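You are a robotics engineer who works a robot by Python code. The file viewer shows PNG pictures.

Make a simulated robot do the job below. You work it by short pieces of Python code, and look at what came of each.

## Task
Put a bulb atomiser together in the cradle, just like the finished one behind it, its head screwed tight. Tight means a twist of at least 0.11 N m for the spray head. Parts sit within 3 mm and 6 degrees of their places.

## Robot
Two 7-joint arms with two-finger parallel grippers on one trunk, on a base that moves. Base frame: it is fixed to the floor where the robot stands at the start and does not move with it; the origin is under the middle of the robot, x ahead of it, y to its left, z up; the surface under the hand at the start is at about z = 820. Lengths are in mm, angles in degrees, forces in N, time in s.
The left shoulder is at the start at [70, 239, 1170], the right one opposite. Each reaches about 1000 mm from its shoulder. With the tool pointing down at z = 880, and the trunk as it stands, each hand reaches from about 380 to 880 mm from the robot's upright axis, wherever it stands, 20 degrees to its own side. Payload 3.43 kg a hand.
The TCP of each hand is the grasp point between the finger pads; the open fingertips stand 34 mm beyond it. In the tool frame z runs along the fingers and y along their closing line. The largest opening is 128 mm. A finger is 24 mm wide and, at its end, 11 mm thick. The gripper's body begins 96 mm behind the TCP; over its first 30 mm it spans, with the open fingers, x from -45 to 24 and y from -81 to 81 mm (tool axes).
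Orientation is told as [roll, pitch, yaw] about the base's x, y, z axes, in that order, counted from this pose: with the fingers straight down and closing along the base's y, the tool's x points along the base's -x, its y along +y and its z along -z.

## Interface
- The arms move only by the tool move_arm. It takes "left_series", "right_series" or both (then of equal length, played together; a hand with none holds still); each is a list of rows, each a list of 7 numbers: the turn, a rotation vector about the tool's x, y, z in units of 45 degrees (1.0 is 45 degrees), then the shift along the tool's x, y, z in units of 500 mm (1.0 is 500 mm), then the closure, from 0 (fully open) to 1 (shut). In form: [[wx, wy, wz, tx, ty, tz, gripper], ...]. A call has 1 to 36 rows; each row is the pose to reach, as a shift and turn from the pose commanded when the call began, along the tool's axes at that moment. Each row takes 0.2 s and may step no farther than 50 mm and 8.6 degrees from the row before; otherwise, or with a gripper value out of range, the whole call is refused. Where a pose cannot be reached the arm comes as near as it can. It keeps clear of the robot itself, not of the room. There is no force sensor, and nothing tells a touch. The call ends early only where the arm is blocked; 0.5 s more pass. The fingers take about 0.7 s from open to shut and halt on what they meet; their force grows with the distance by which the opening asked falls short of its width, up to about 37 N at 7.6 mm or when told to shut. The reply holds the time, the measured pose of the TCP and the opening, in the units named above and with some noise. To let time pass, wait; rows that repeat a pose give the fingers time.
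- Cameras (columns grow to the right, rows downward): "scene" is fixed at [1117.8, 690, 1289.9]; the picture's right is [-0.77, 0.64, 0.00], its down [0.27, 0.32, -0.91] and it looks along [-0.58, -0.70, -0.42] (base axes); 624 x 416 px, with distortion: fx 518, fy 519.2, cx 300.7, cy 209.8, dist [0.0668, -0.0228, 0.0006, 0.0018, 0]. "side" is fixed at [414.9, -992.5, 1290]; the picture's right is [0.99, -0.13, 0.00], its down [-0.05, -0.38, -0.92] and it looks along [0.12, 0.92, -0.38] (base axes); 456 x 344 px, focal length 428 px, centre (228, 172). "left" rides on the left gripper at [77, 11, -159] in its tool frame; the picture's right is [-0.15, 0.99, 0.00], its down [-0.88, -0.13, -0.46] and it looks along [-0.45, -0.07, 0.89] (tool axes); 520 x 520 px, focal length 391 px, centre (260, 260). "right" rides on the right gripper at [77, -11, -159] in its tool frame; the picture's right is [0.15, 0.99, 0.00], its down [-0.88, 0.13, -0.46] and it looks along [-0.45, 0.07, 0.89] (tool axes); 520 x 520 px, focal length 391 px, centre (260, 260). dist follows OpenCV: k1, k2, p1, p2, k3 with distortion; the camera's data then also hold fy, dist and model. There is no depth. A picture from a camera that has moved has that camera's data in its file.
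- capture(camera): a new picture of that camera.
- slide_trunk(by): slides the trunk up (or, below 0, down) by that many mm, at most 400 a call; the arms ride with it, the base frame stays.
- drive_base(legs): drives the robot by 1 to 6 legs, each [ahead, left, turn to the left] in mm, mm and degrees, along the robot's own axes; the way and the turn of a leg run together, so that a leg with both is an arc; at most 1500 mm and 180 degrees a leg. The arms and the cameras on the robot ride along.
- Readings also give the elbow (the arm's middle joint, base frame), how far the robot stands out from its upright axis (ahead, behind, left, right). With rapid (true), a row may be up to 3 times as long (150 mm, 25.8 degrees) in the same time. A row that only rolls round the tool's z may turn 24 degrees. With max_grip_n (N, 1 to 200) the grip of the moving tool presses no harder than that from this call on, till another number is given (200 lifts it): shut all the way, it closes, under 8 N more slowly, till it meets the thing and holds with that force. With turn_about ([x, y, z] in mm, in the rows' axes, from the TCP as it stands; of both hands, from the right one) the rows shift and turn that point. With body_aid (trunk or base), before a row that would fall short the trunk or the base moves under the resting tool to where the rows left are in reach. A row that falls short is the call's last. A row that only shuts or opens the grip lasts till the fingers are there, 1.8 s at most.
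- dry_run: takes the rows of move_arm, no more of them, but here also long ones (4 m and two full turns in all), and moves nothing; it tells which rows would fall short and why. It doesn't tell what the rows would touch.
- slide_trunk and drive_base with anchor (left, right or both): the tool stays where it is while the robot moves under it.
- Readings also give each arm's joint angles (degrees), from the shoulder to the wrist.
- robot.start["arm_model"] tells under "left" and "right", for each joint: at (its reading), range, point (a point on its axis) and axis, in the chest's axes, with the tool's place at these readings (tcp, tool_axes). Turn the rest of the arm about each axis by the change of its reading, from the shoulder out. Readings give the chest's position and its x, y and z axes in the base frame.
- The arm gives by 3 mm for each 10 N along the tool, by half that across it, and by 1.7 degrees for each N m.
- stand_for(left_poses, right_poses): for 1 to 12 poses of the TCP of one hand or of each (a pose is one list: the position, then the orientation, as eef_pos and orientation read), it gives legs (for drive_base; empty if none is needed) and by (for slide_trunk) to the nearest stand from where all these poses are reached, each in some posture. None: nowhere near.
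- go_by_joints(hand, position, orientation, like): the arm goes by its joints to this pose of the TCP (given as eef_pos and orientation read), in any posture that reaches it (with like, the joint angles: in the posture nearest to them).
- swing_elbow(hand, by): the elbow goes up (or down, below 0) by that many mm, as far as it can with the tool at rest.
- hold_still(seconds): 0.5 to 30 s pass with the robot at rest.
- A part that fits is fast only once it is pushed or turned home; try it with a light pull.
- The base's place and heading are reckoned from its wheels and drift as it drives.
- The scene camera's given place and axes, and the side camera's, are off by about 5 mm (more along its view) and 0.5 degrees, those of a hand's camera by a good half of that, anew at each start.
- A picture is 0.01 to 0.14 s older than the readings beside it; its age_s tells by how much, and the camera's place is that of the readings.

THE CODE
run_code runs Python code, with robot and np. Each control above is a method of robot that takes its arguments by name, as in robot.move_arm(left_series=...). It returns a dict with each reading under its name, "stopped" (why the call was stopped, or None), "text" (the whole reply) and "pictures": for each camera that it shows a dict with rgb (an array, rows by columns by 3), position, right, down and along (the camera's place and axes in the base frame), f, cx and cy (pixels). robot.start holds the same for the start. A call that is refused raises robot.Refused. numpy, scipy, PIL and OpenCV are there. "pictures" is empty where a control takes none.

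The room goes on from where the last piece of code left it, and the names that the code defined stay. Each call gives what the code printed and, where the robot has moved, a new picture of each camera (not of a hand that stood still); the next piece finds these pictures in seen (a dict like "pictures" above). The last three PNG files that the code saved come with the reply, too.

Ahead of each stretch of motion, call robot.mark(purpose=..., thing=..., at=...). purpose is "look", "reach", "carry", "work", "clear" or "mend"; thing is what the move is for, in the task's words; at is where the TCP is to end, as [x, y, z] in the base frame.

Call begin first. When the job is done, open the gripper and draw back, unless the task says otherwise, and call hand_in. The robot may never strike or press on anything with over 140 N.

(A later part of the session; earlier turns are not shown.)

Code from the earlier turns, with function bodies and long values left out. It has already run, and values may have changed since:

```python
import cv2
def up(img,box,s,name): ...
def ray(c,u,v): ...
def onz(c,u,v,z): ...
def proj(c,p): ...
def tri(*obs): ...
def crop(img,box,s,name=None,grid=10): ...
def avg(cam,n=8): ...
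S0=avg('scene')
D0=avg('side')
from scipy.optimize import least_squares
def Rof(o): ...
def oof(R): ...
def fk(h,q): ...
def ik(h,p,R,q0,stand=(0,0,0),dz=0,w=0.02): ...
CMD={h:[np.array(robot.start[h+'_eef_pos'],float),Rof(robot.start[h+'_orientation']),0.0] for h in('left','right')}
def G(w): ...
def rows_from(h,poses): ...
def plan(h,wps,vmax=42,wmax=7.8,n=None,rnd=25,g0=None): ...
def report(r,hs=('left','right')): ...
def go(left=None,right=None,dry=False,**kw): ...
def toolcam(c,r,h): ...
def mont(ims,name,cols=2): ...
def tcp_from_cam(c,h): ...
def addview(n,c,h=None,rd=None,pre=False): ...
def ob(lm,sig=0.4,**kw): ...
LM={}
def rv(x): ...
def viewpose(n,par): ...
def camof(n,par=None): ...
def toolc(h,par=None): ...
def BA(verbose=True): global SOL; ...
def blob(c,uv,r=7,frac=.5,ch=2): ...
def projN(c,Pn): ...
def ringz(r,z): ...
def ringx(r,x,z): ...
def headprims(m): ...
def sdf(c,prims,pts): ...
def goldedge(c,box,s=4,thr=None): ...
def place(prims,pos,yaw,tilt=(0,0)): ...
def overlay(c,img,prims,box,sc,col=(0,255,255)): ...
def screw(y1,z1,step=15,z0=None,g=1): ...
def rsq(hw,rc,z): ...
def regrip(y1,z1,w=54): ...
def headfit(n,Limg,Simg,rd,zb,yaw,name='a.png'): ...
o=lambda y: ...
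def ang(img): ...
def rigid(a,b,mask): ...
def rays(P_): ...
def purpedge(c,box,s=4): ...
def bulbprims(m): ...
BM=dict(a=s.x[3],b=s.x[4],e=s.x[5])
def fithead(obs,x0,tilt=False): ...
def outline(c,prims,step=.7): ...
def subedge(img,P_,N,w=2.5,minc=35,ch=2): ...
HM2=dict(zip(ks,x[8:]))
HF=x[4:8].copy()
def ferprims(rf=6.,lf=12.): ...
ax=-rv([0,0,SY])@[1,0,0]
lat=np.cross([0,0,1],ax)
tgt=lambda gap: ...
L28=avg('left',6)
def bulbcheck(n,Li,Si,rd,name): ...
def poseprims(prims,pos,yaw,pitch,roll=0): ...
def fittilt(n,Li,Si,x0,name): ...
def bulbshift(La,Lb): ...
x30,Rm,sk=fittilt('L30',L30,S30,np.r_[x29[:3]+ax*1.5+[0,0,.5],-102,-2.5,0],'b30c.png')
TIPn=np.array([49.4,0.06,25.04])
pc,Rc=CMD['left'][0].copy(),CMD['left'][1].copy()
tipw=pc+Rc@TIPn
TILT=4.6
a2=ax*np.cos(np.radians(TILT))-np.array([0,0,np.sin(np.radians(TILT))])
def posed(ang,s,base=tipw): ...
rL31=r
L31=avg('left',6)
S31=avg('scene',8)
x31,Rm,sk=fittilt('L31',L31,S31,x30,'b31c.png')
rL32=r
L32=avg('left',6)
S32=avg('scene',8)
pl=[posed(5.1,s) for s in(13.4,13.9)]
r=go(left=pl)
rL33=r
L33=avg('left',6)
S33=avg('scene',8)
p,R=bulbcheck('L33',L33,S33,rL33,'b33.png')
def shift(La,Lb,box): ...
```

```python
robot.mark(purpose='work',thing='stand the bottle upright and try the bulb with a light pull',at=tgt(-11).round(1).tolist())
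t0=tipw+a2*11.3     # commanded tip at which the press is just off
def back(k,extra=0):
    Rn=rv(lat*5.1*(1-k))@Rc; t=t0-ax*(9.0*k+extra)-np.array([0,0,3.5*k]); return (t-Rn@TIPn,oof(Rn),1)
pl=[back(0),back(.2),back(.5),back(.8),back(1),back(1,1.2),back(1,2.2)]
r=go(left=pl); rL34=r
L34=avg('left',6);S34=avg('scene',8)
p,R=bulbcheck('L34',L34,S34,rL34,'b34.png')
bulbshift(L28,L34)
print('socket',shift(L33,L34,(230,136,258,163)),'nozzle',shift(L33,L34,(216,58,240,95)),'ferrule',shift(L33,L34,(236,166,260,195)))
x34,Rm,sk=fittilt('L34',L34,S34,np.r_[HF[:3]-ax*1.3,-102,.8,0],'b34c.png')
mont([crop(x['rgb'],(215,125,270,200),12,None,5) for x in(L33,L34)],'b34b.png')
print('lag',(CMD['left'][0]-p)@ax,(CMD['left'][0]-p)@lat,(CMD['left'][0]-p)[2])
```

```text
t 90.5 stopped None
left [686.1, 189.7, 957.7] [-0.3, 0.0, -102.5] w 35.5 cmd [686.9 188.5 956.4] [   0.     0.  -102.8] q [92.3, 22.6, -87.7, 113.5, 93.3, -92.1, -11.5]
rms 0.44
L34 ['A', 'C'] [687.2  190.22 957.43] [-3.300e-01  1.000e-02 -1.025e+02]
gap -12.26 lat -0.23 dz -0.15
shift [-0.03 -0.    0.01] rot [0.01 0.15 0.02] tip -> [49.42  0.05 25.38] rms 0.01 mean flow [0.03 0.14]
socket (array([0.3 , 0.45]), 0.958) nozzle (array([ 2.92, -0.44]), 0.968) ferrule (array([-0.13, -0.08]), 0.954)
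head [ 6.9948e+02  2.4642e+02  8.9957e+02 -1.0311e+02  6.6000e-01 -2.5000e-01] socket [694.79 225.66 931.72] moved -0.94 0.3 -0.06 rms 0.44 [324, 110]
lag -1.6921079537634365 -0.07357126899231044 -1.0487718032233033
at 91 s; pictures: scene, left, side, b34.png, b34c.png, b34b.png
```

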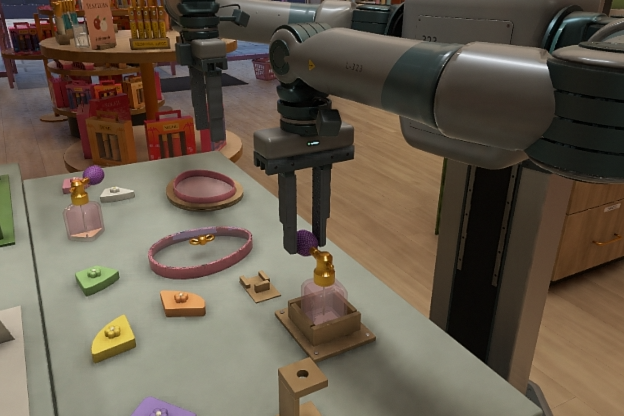

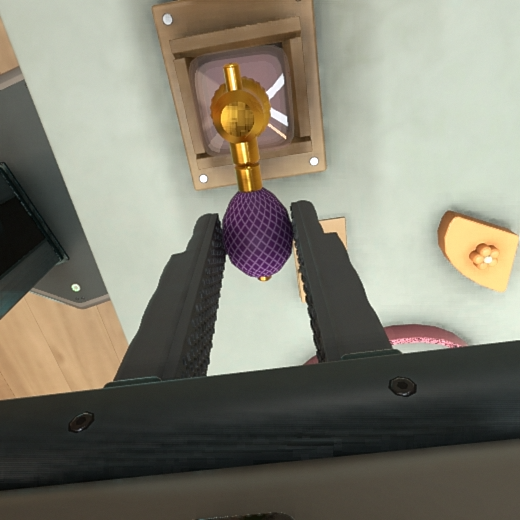

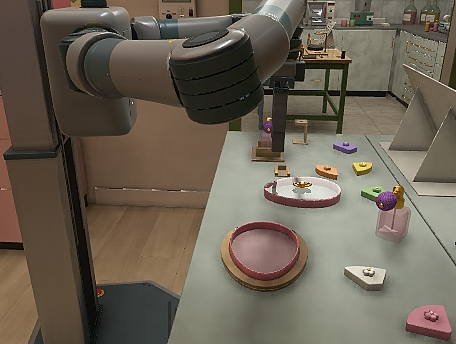

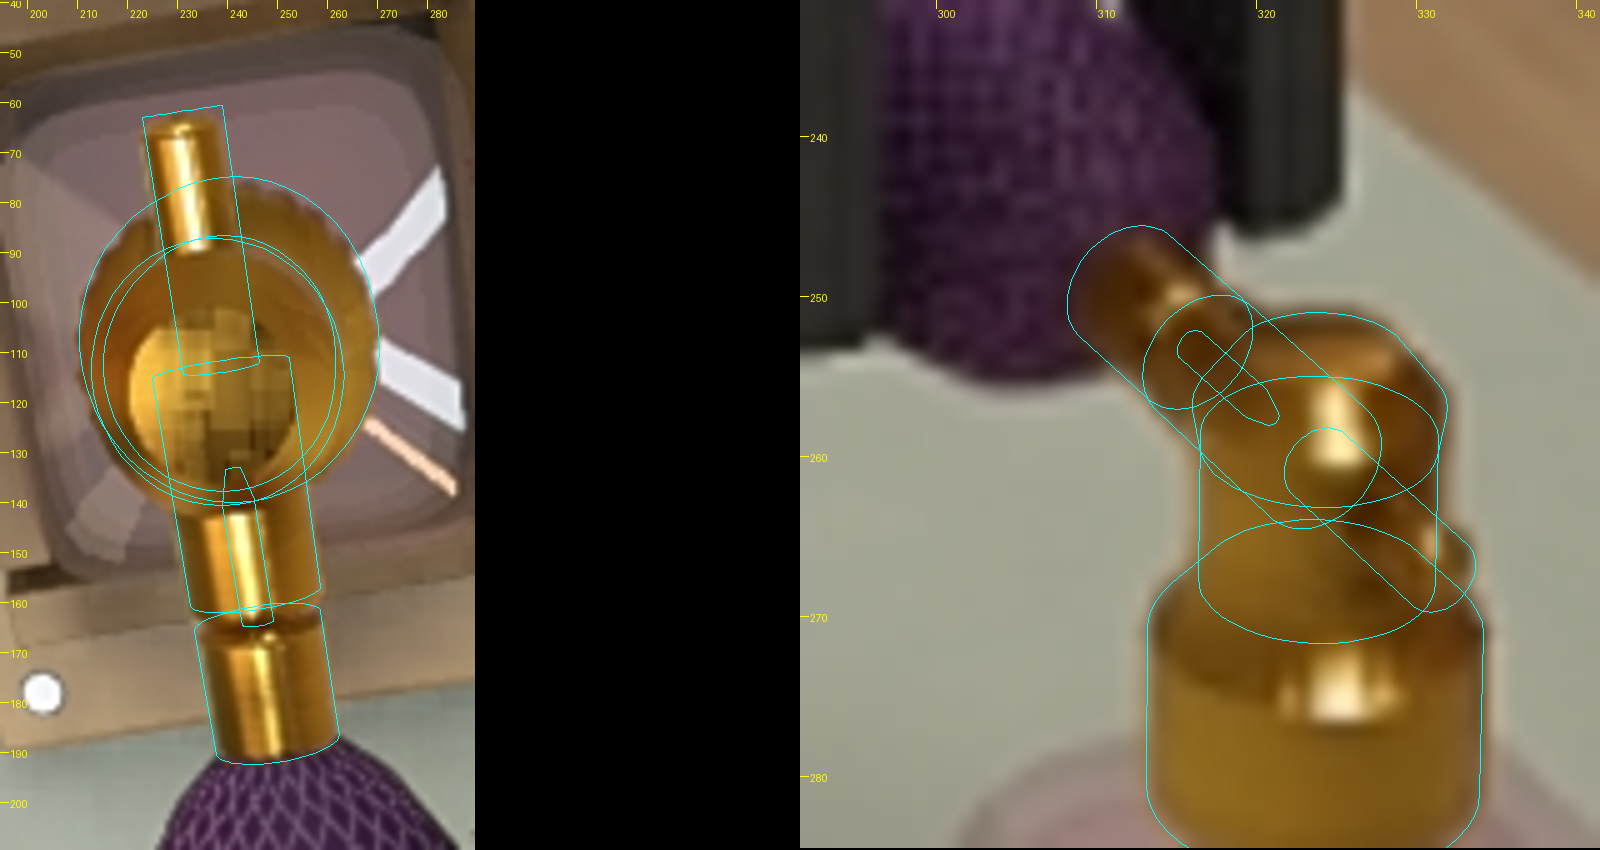

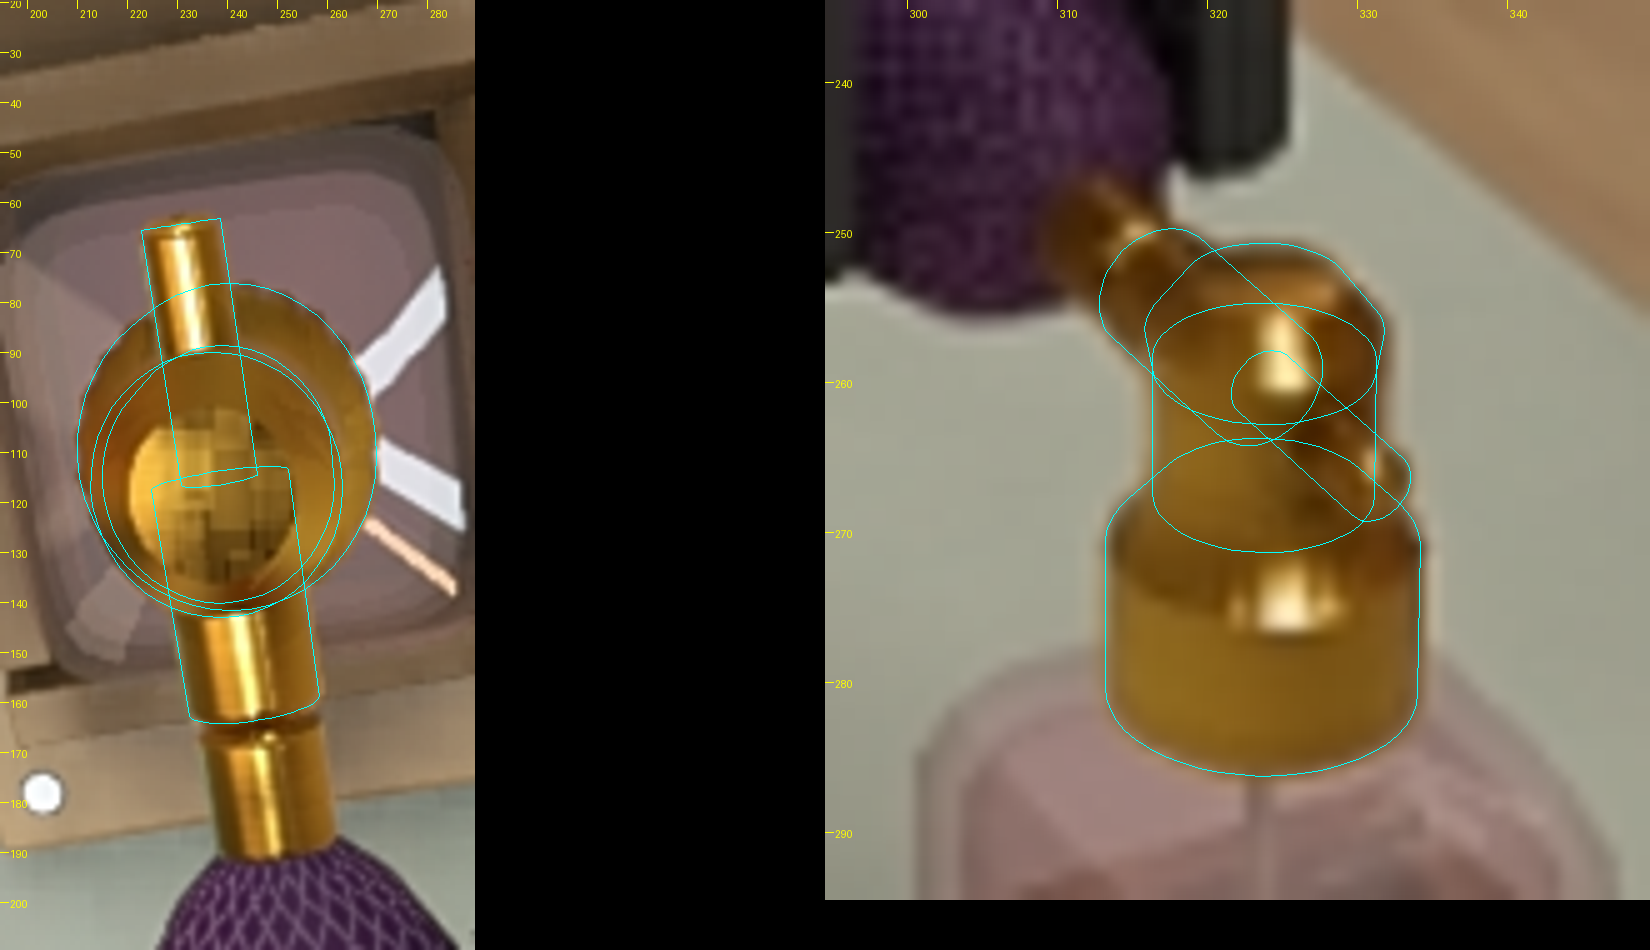

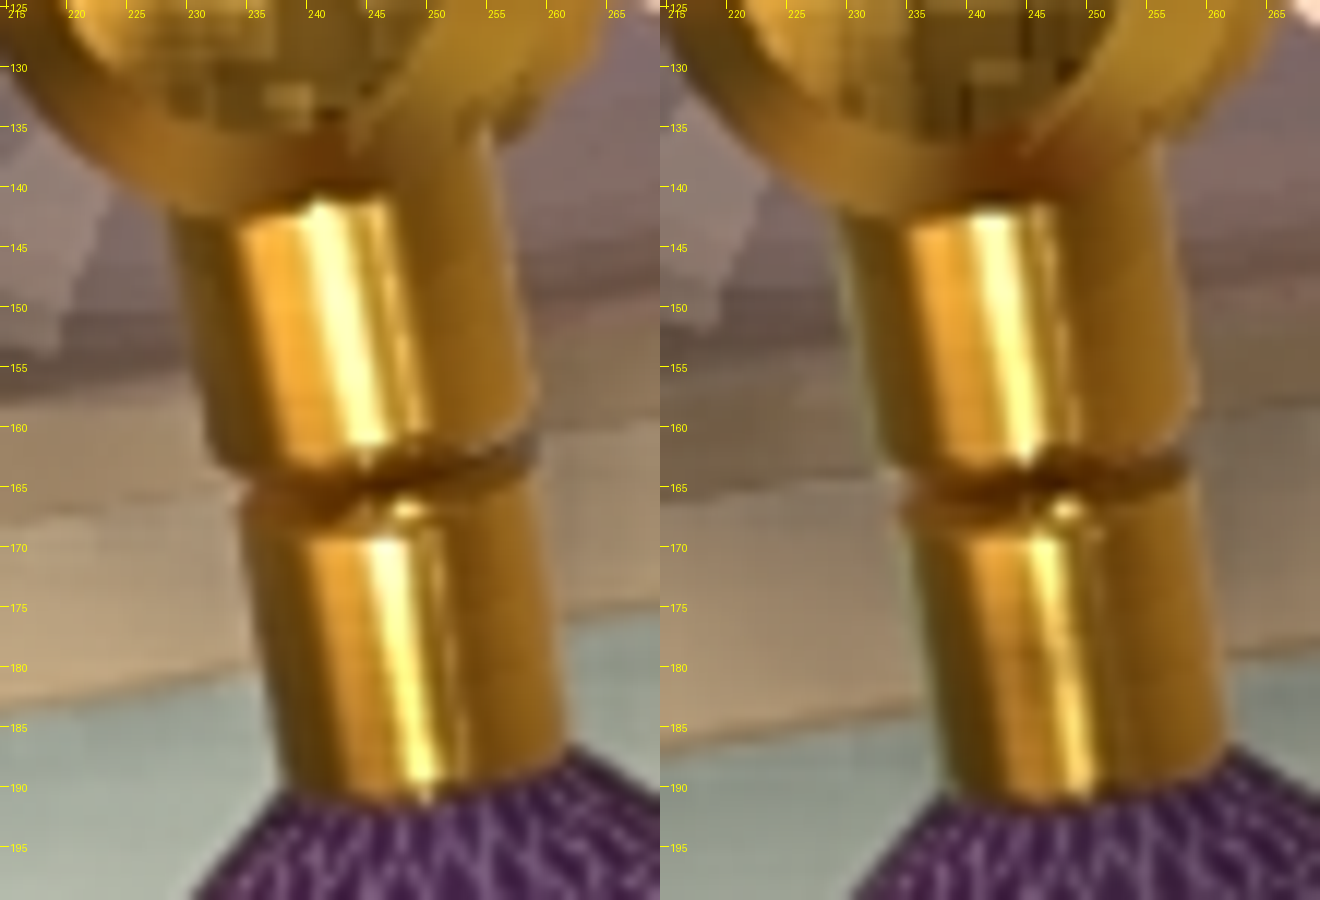

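```python
robot.mark(purpose='clear',thing='finished atomiser',at=[660,200,1060])
c0=CMD['left'][0].copy(); o0=oof(CMD['left'][1])
r=go(left=[(c0,o0,G(66))]); rL35=r
L35=avg('left',6);S35=avg('scene',8)
p,R=bulbcheck('L35',L35,S35,rL35,'b35.png')
bulbshift(L34,L35)
x35,Rm,sk=fittilt('L35',L35,S35,x34,'b35c.png')
mont([crop(x['rgb'],(170,30,340,300),4,None,10) for x in(L34,L35)],'b35b.png')
```

```text
t 91.1 stopped None
left [685.9, 188.9, 955.7] [0.0, -0.1, -103.0] w 66.1 cmd [686.9 188.5 956.4] [   0.     0.  -102.8] q [92.2, 22.6, -87.7, 113.9, 92.9, -91.9, -11.7]
rms 0.43
L35 ['A', 'C'] [686.68 188.87 956.13] [ 1.0000e-02 -1.4000e-01 -1.0296e+02]
gap -10.76 lat 0.12 dz 1.28
shift [-7.09 -0.88  4.27] rot [  1.58 -23.14  -0.12] tip -> [38.67 -1.2  49.22] rms 2.06 mean flow [-0.67 -1.72]
head [ 6.9958e+02  2.4724e+02  8.9937e+02 -1.0287e+02  5.9000e-01 -8.2000e-01] socket [695.3  226.43 931.54] moved -0.08 -0.03 -0.24 rms 0.44 [310, 112]
at 91 s; pictures: scene, left, side, b35.png, b35c.png, b35b.png
```

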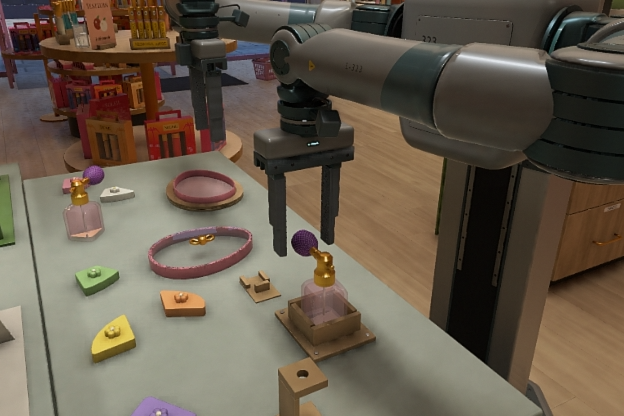

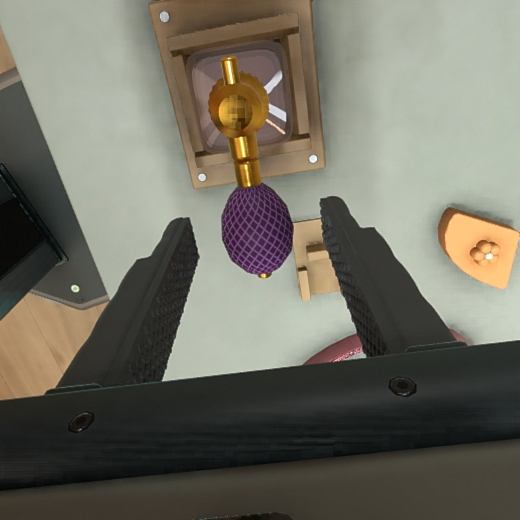

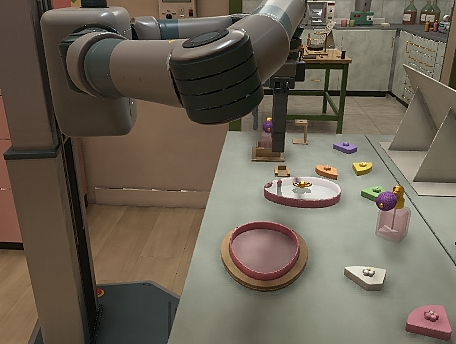

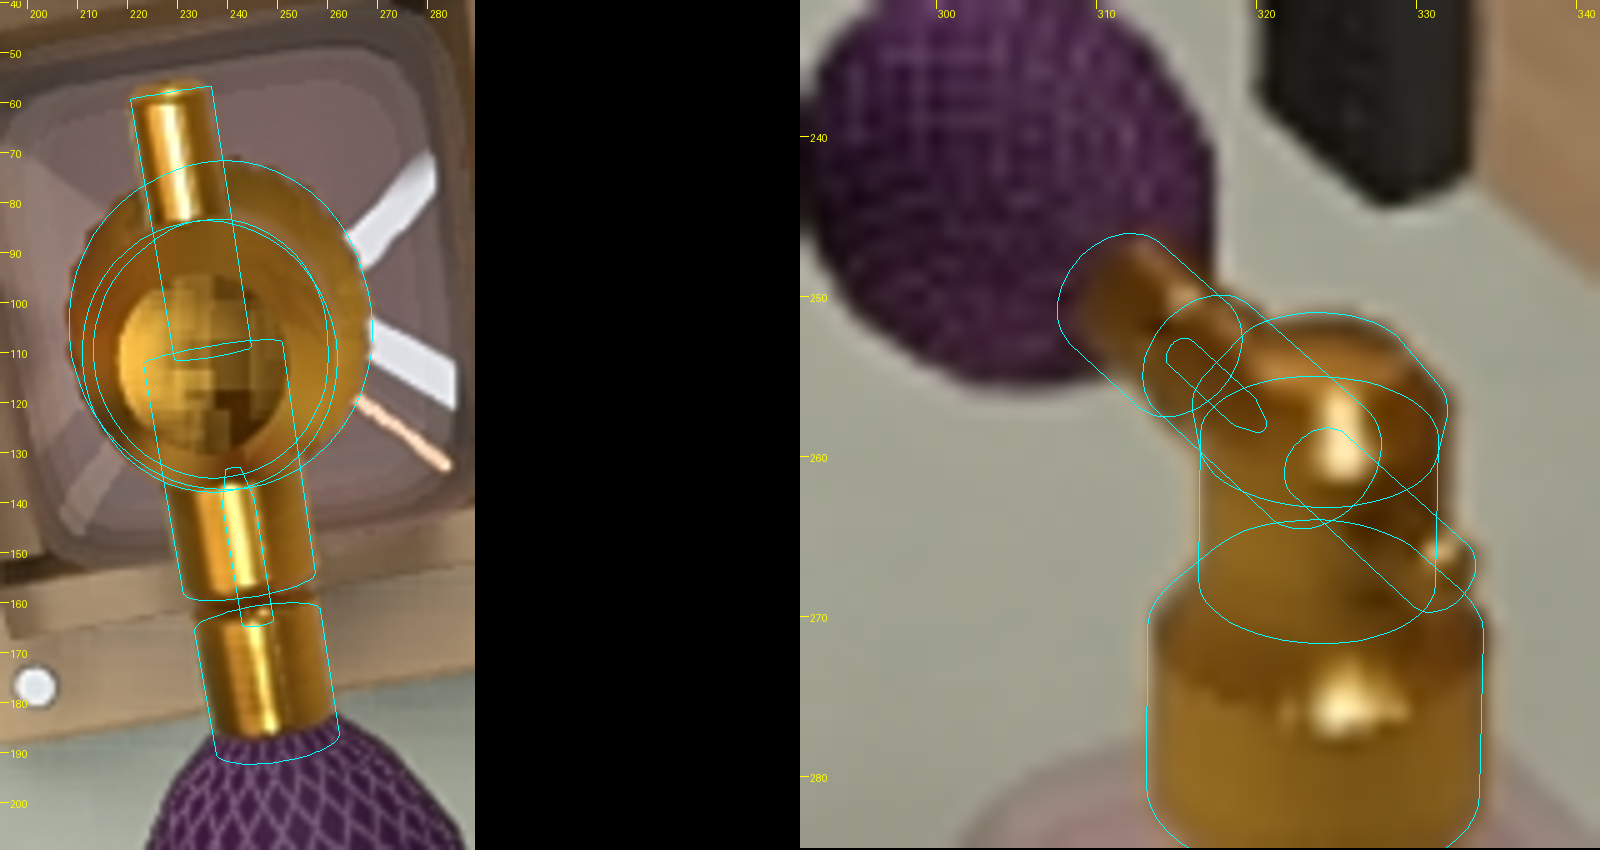

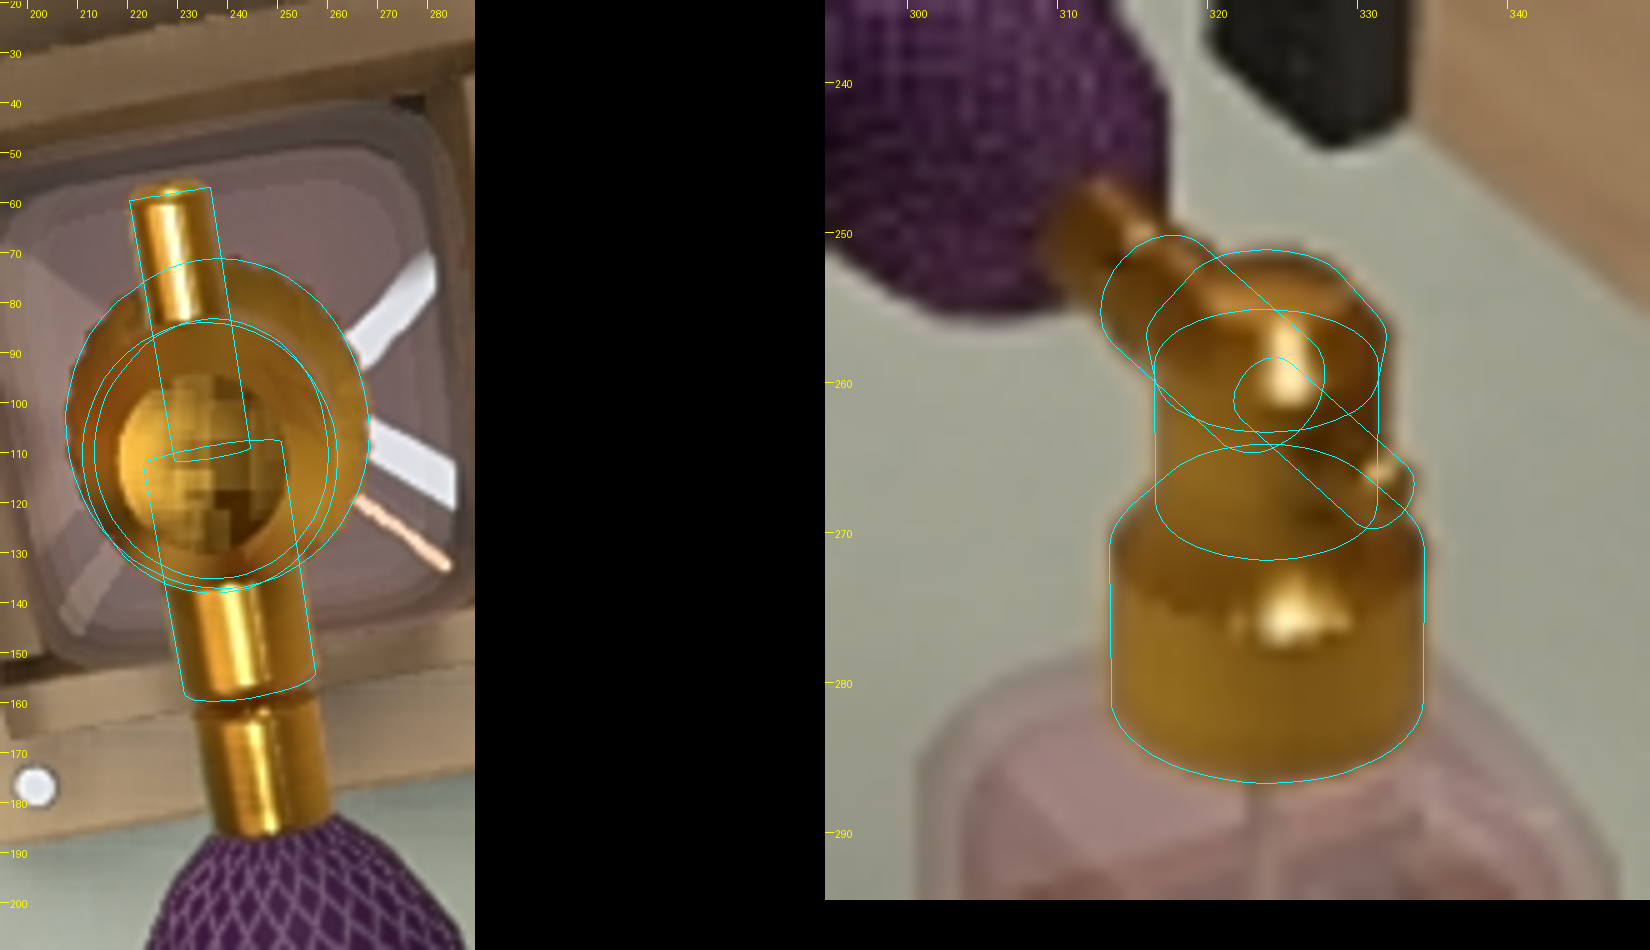

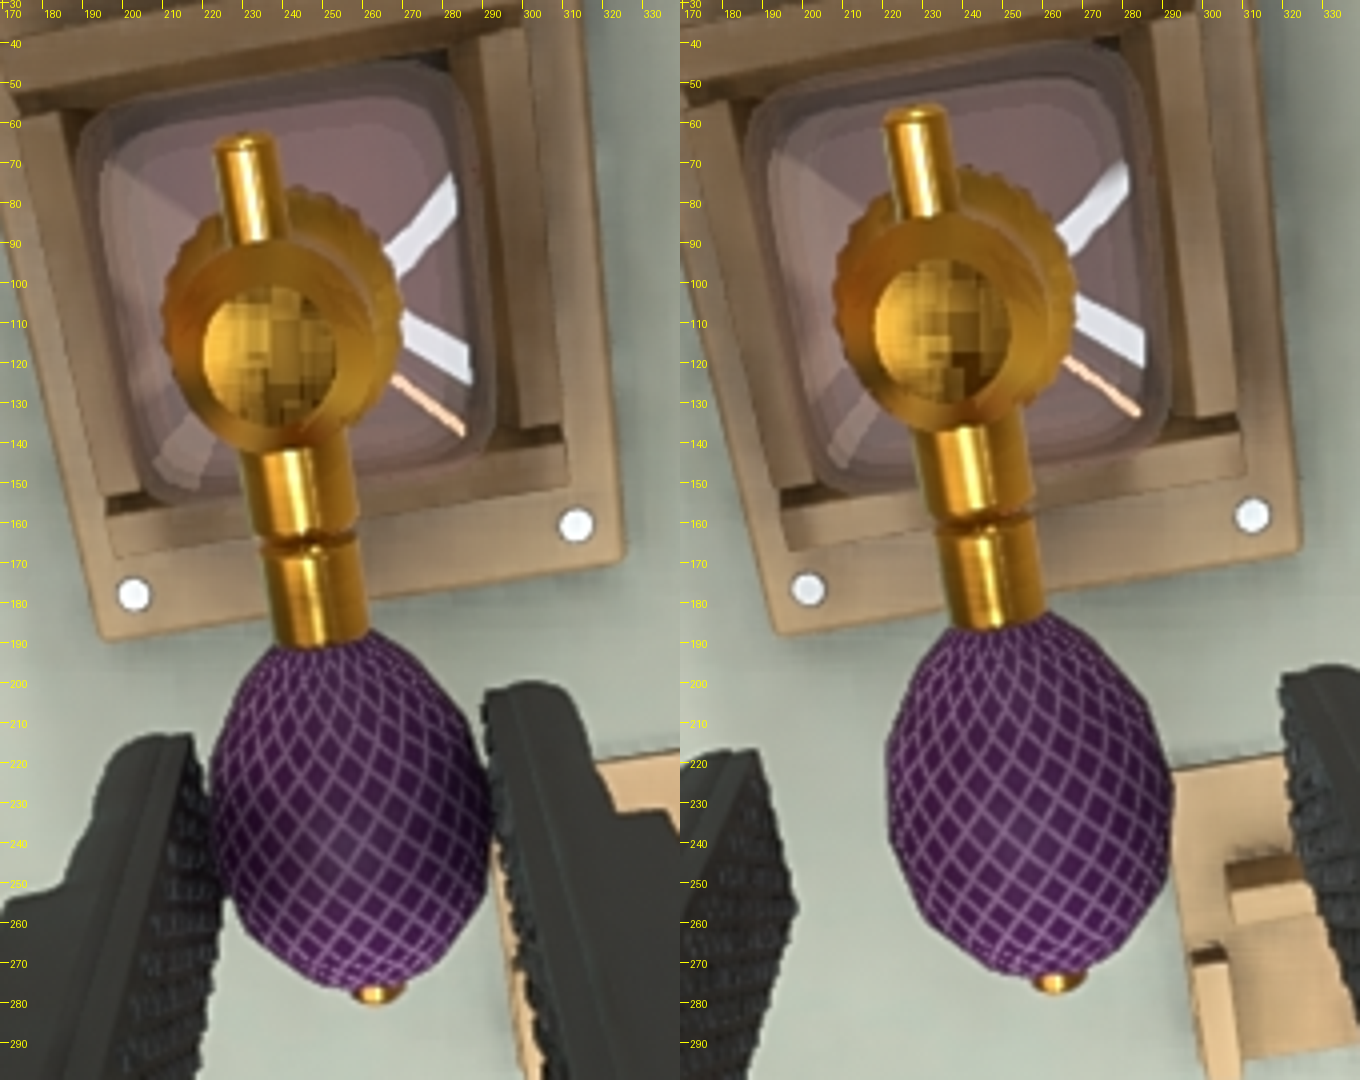

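```python
robot.mark(purpose='clear',thing='finished atomiser',at=[640,215,1070])
pl=plan('left',[([c0[0],c0[1],1015],o0,G(75)),([640,215,1070],[0,0,-95],G(100))],rnd=20,vmax=35)
r=go(left=pl); rL36=r
L36=avg('left',6);S36=avg('scene',8);D36=avg('side',6)
addview('L36',L36,'left',rL36); c=camof('L36')
for k in 'ABCE':
    q=proj(c,LM[k]); print(k,q.round(1))
cS=camof('S');cD=camof('D')
e1=purpedge(S36,(286,225,324,262)); e2=purpedge(L35,(214,178,298,282))
def f(x):
    pr=place(bulbprims(BM),x,77); return np.r_[sdf(cS,pr,e1)*1.5,sdf(camof('L35'),pr,e2)]
s=least_squares(f,[687,191,931],loss='soft_l1',f_scale=.4); d=s.x-x35[:3]
print('bulb centre',s.x.round(1),'from head axis',np.hypot(*d[:2]).round(1),'dir',np.degrees(np.arctan2(d[1],d[0])).round(1),'height over collar foot',d[2].round(1),'(socket axis',HM2['za'].round(1),')')
mont([crop(S0['rgb'],(40,130,400,416),2,None,50),crop(S36['rgb'],(40,130,400,416),2,None,50),crop(D0['rgb'],(215,100,456,344),2,None,50),crop(D36['rgb'],(215,100,456,344),2,None,50)],'end1.png')
mont([crop(S36['rgb'],(270,220,380,365),6),crop(S36['rgb'],(50,155,125,250),9)],'end2.png')
```

```text
t 92.8 stopped None
left [638.7, 216.4, 1071.3] [0.0, 0.1, -95.0] w 99.8 cmd [ 640.  215. 1070.] [  0.   0. -95.] q [102.5, 26.0, -80.6, 120.1, 107.0, -96.9, 1.0]
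A [268.9 157.5]
B [267.4  42. ]
C [350.2 155.4]
E [359.4  39.3]
bulb centre [687.2 190.8 931.1] from head axis 57.8 dir -102.4 height over collar foot 31.8 (socket axis 32.4 )
at 93 s; pictures: scene, left, side, end1.png, end2.png
```

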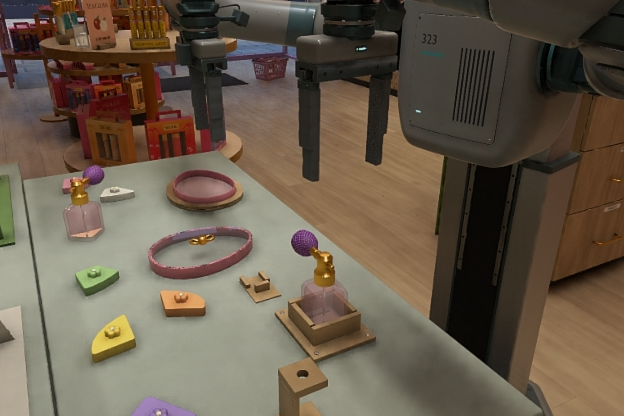

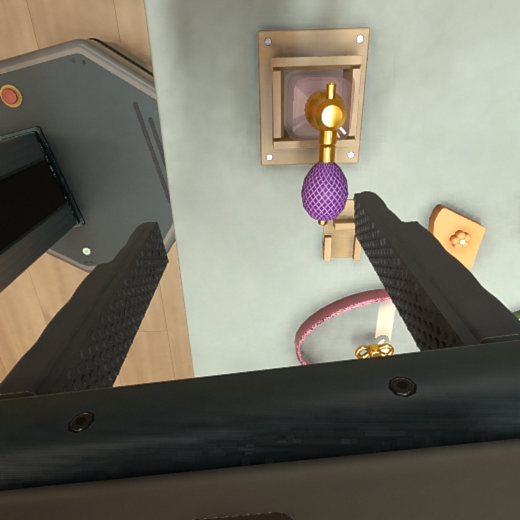

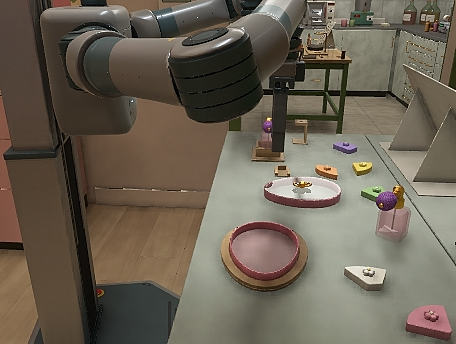

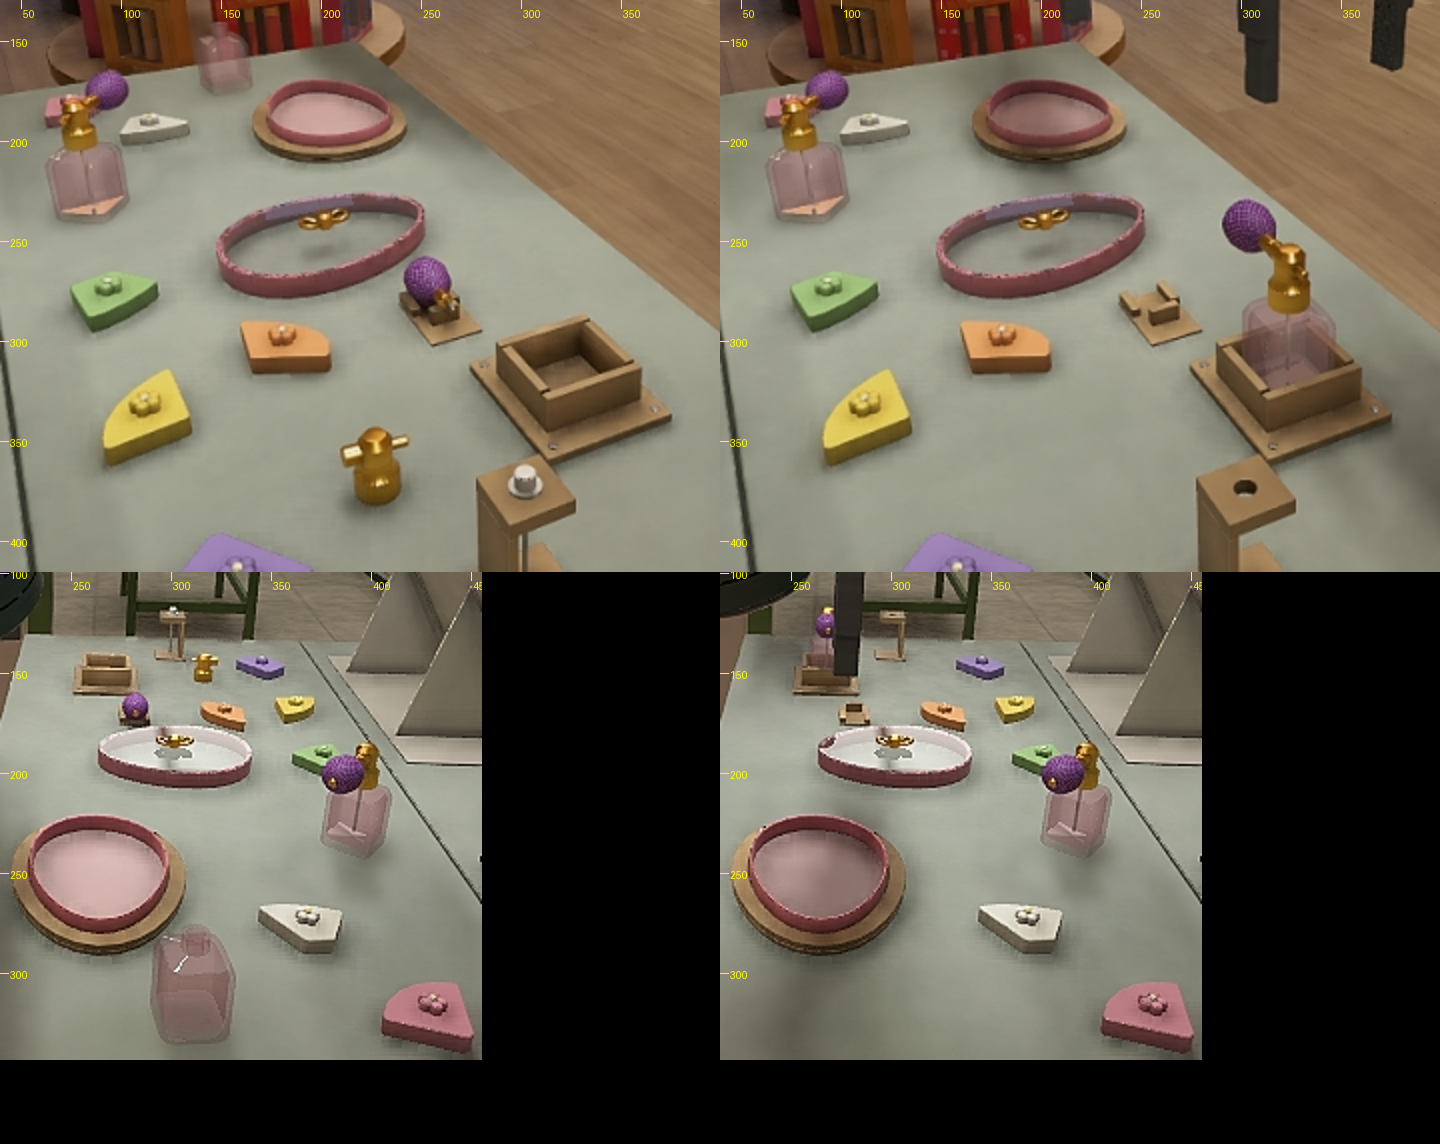

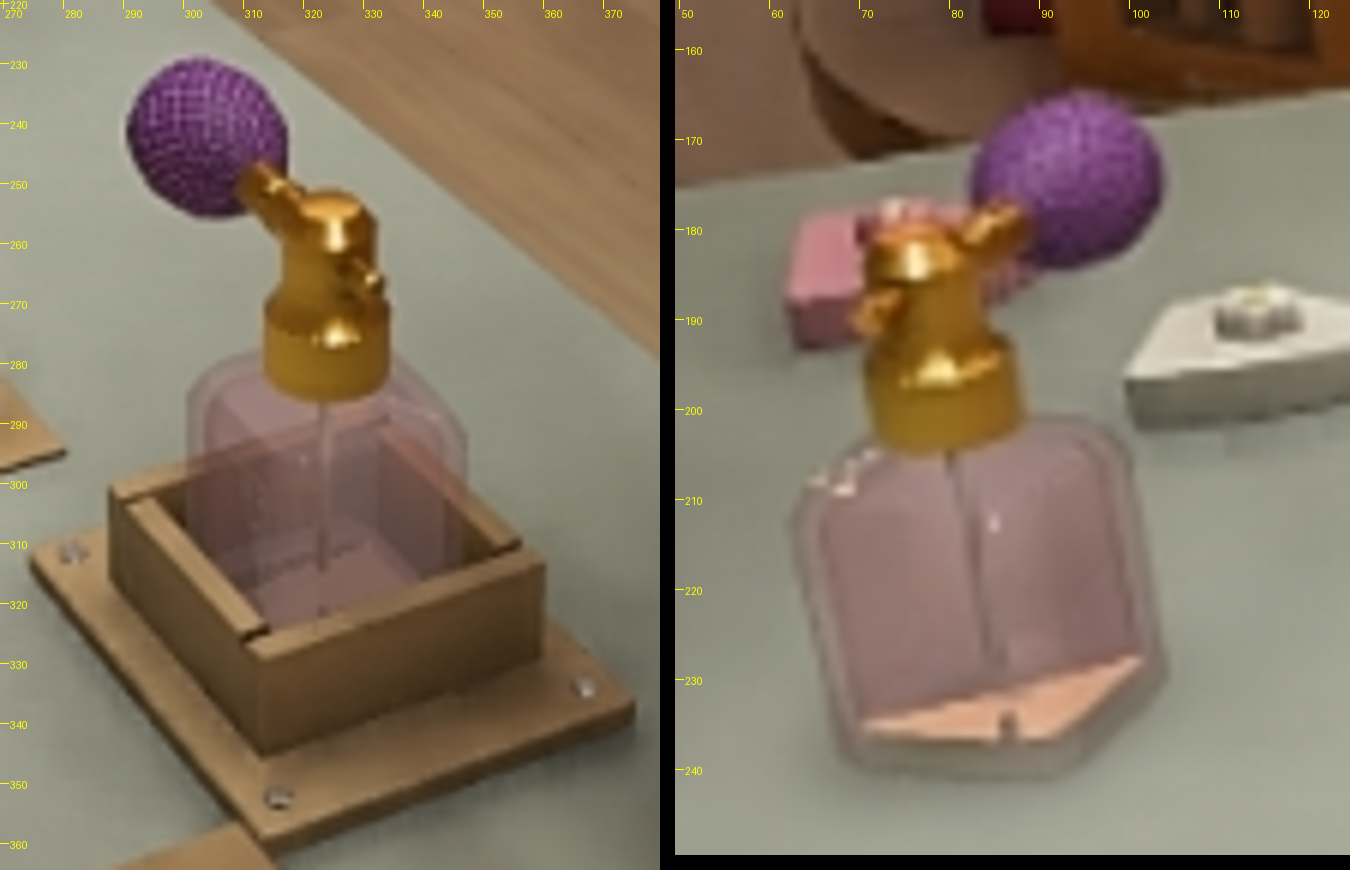

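Request:
hand_in()

```text
Handed in.
```

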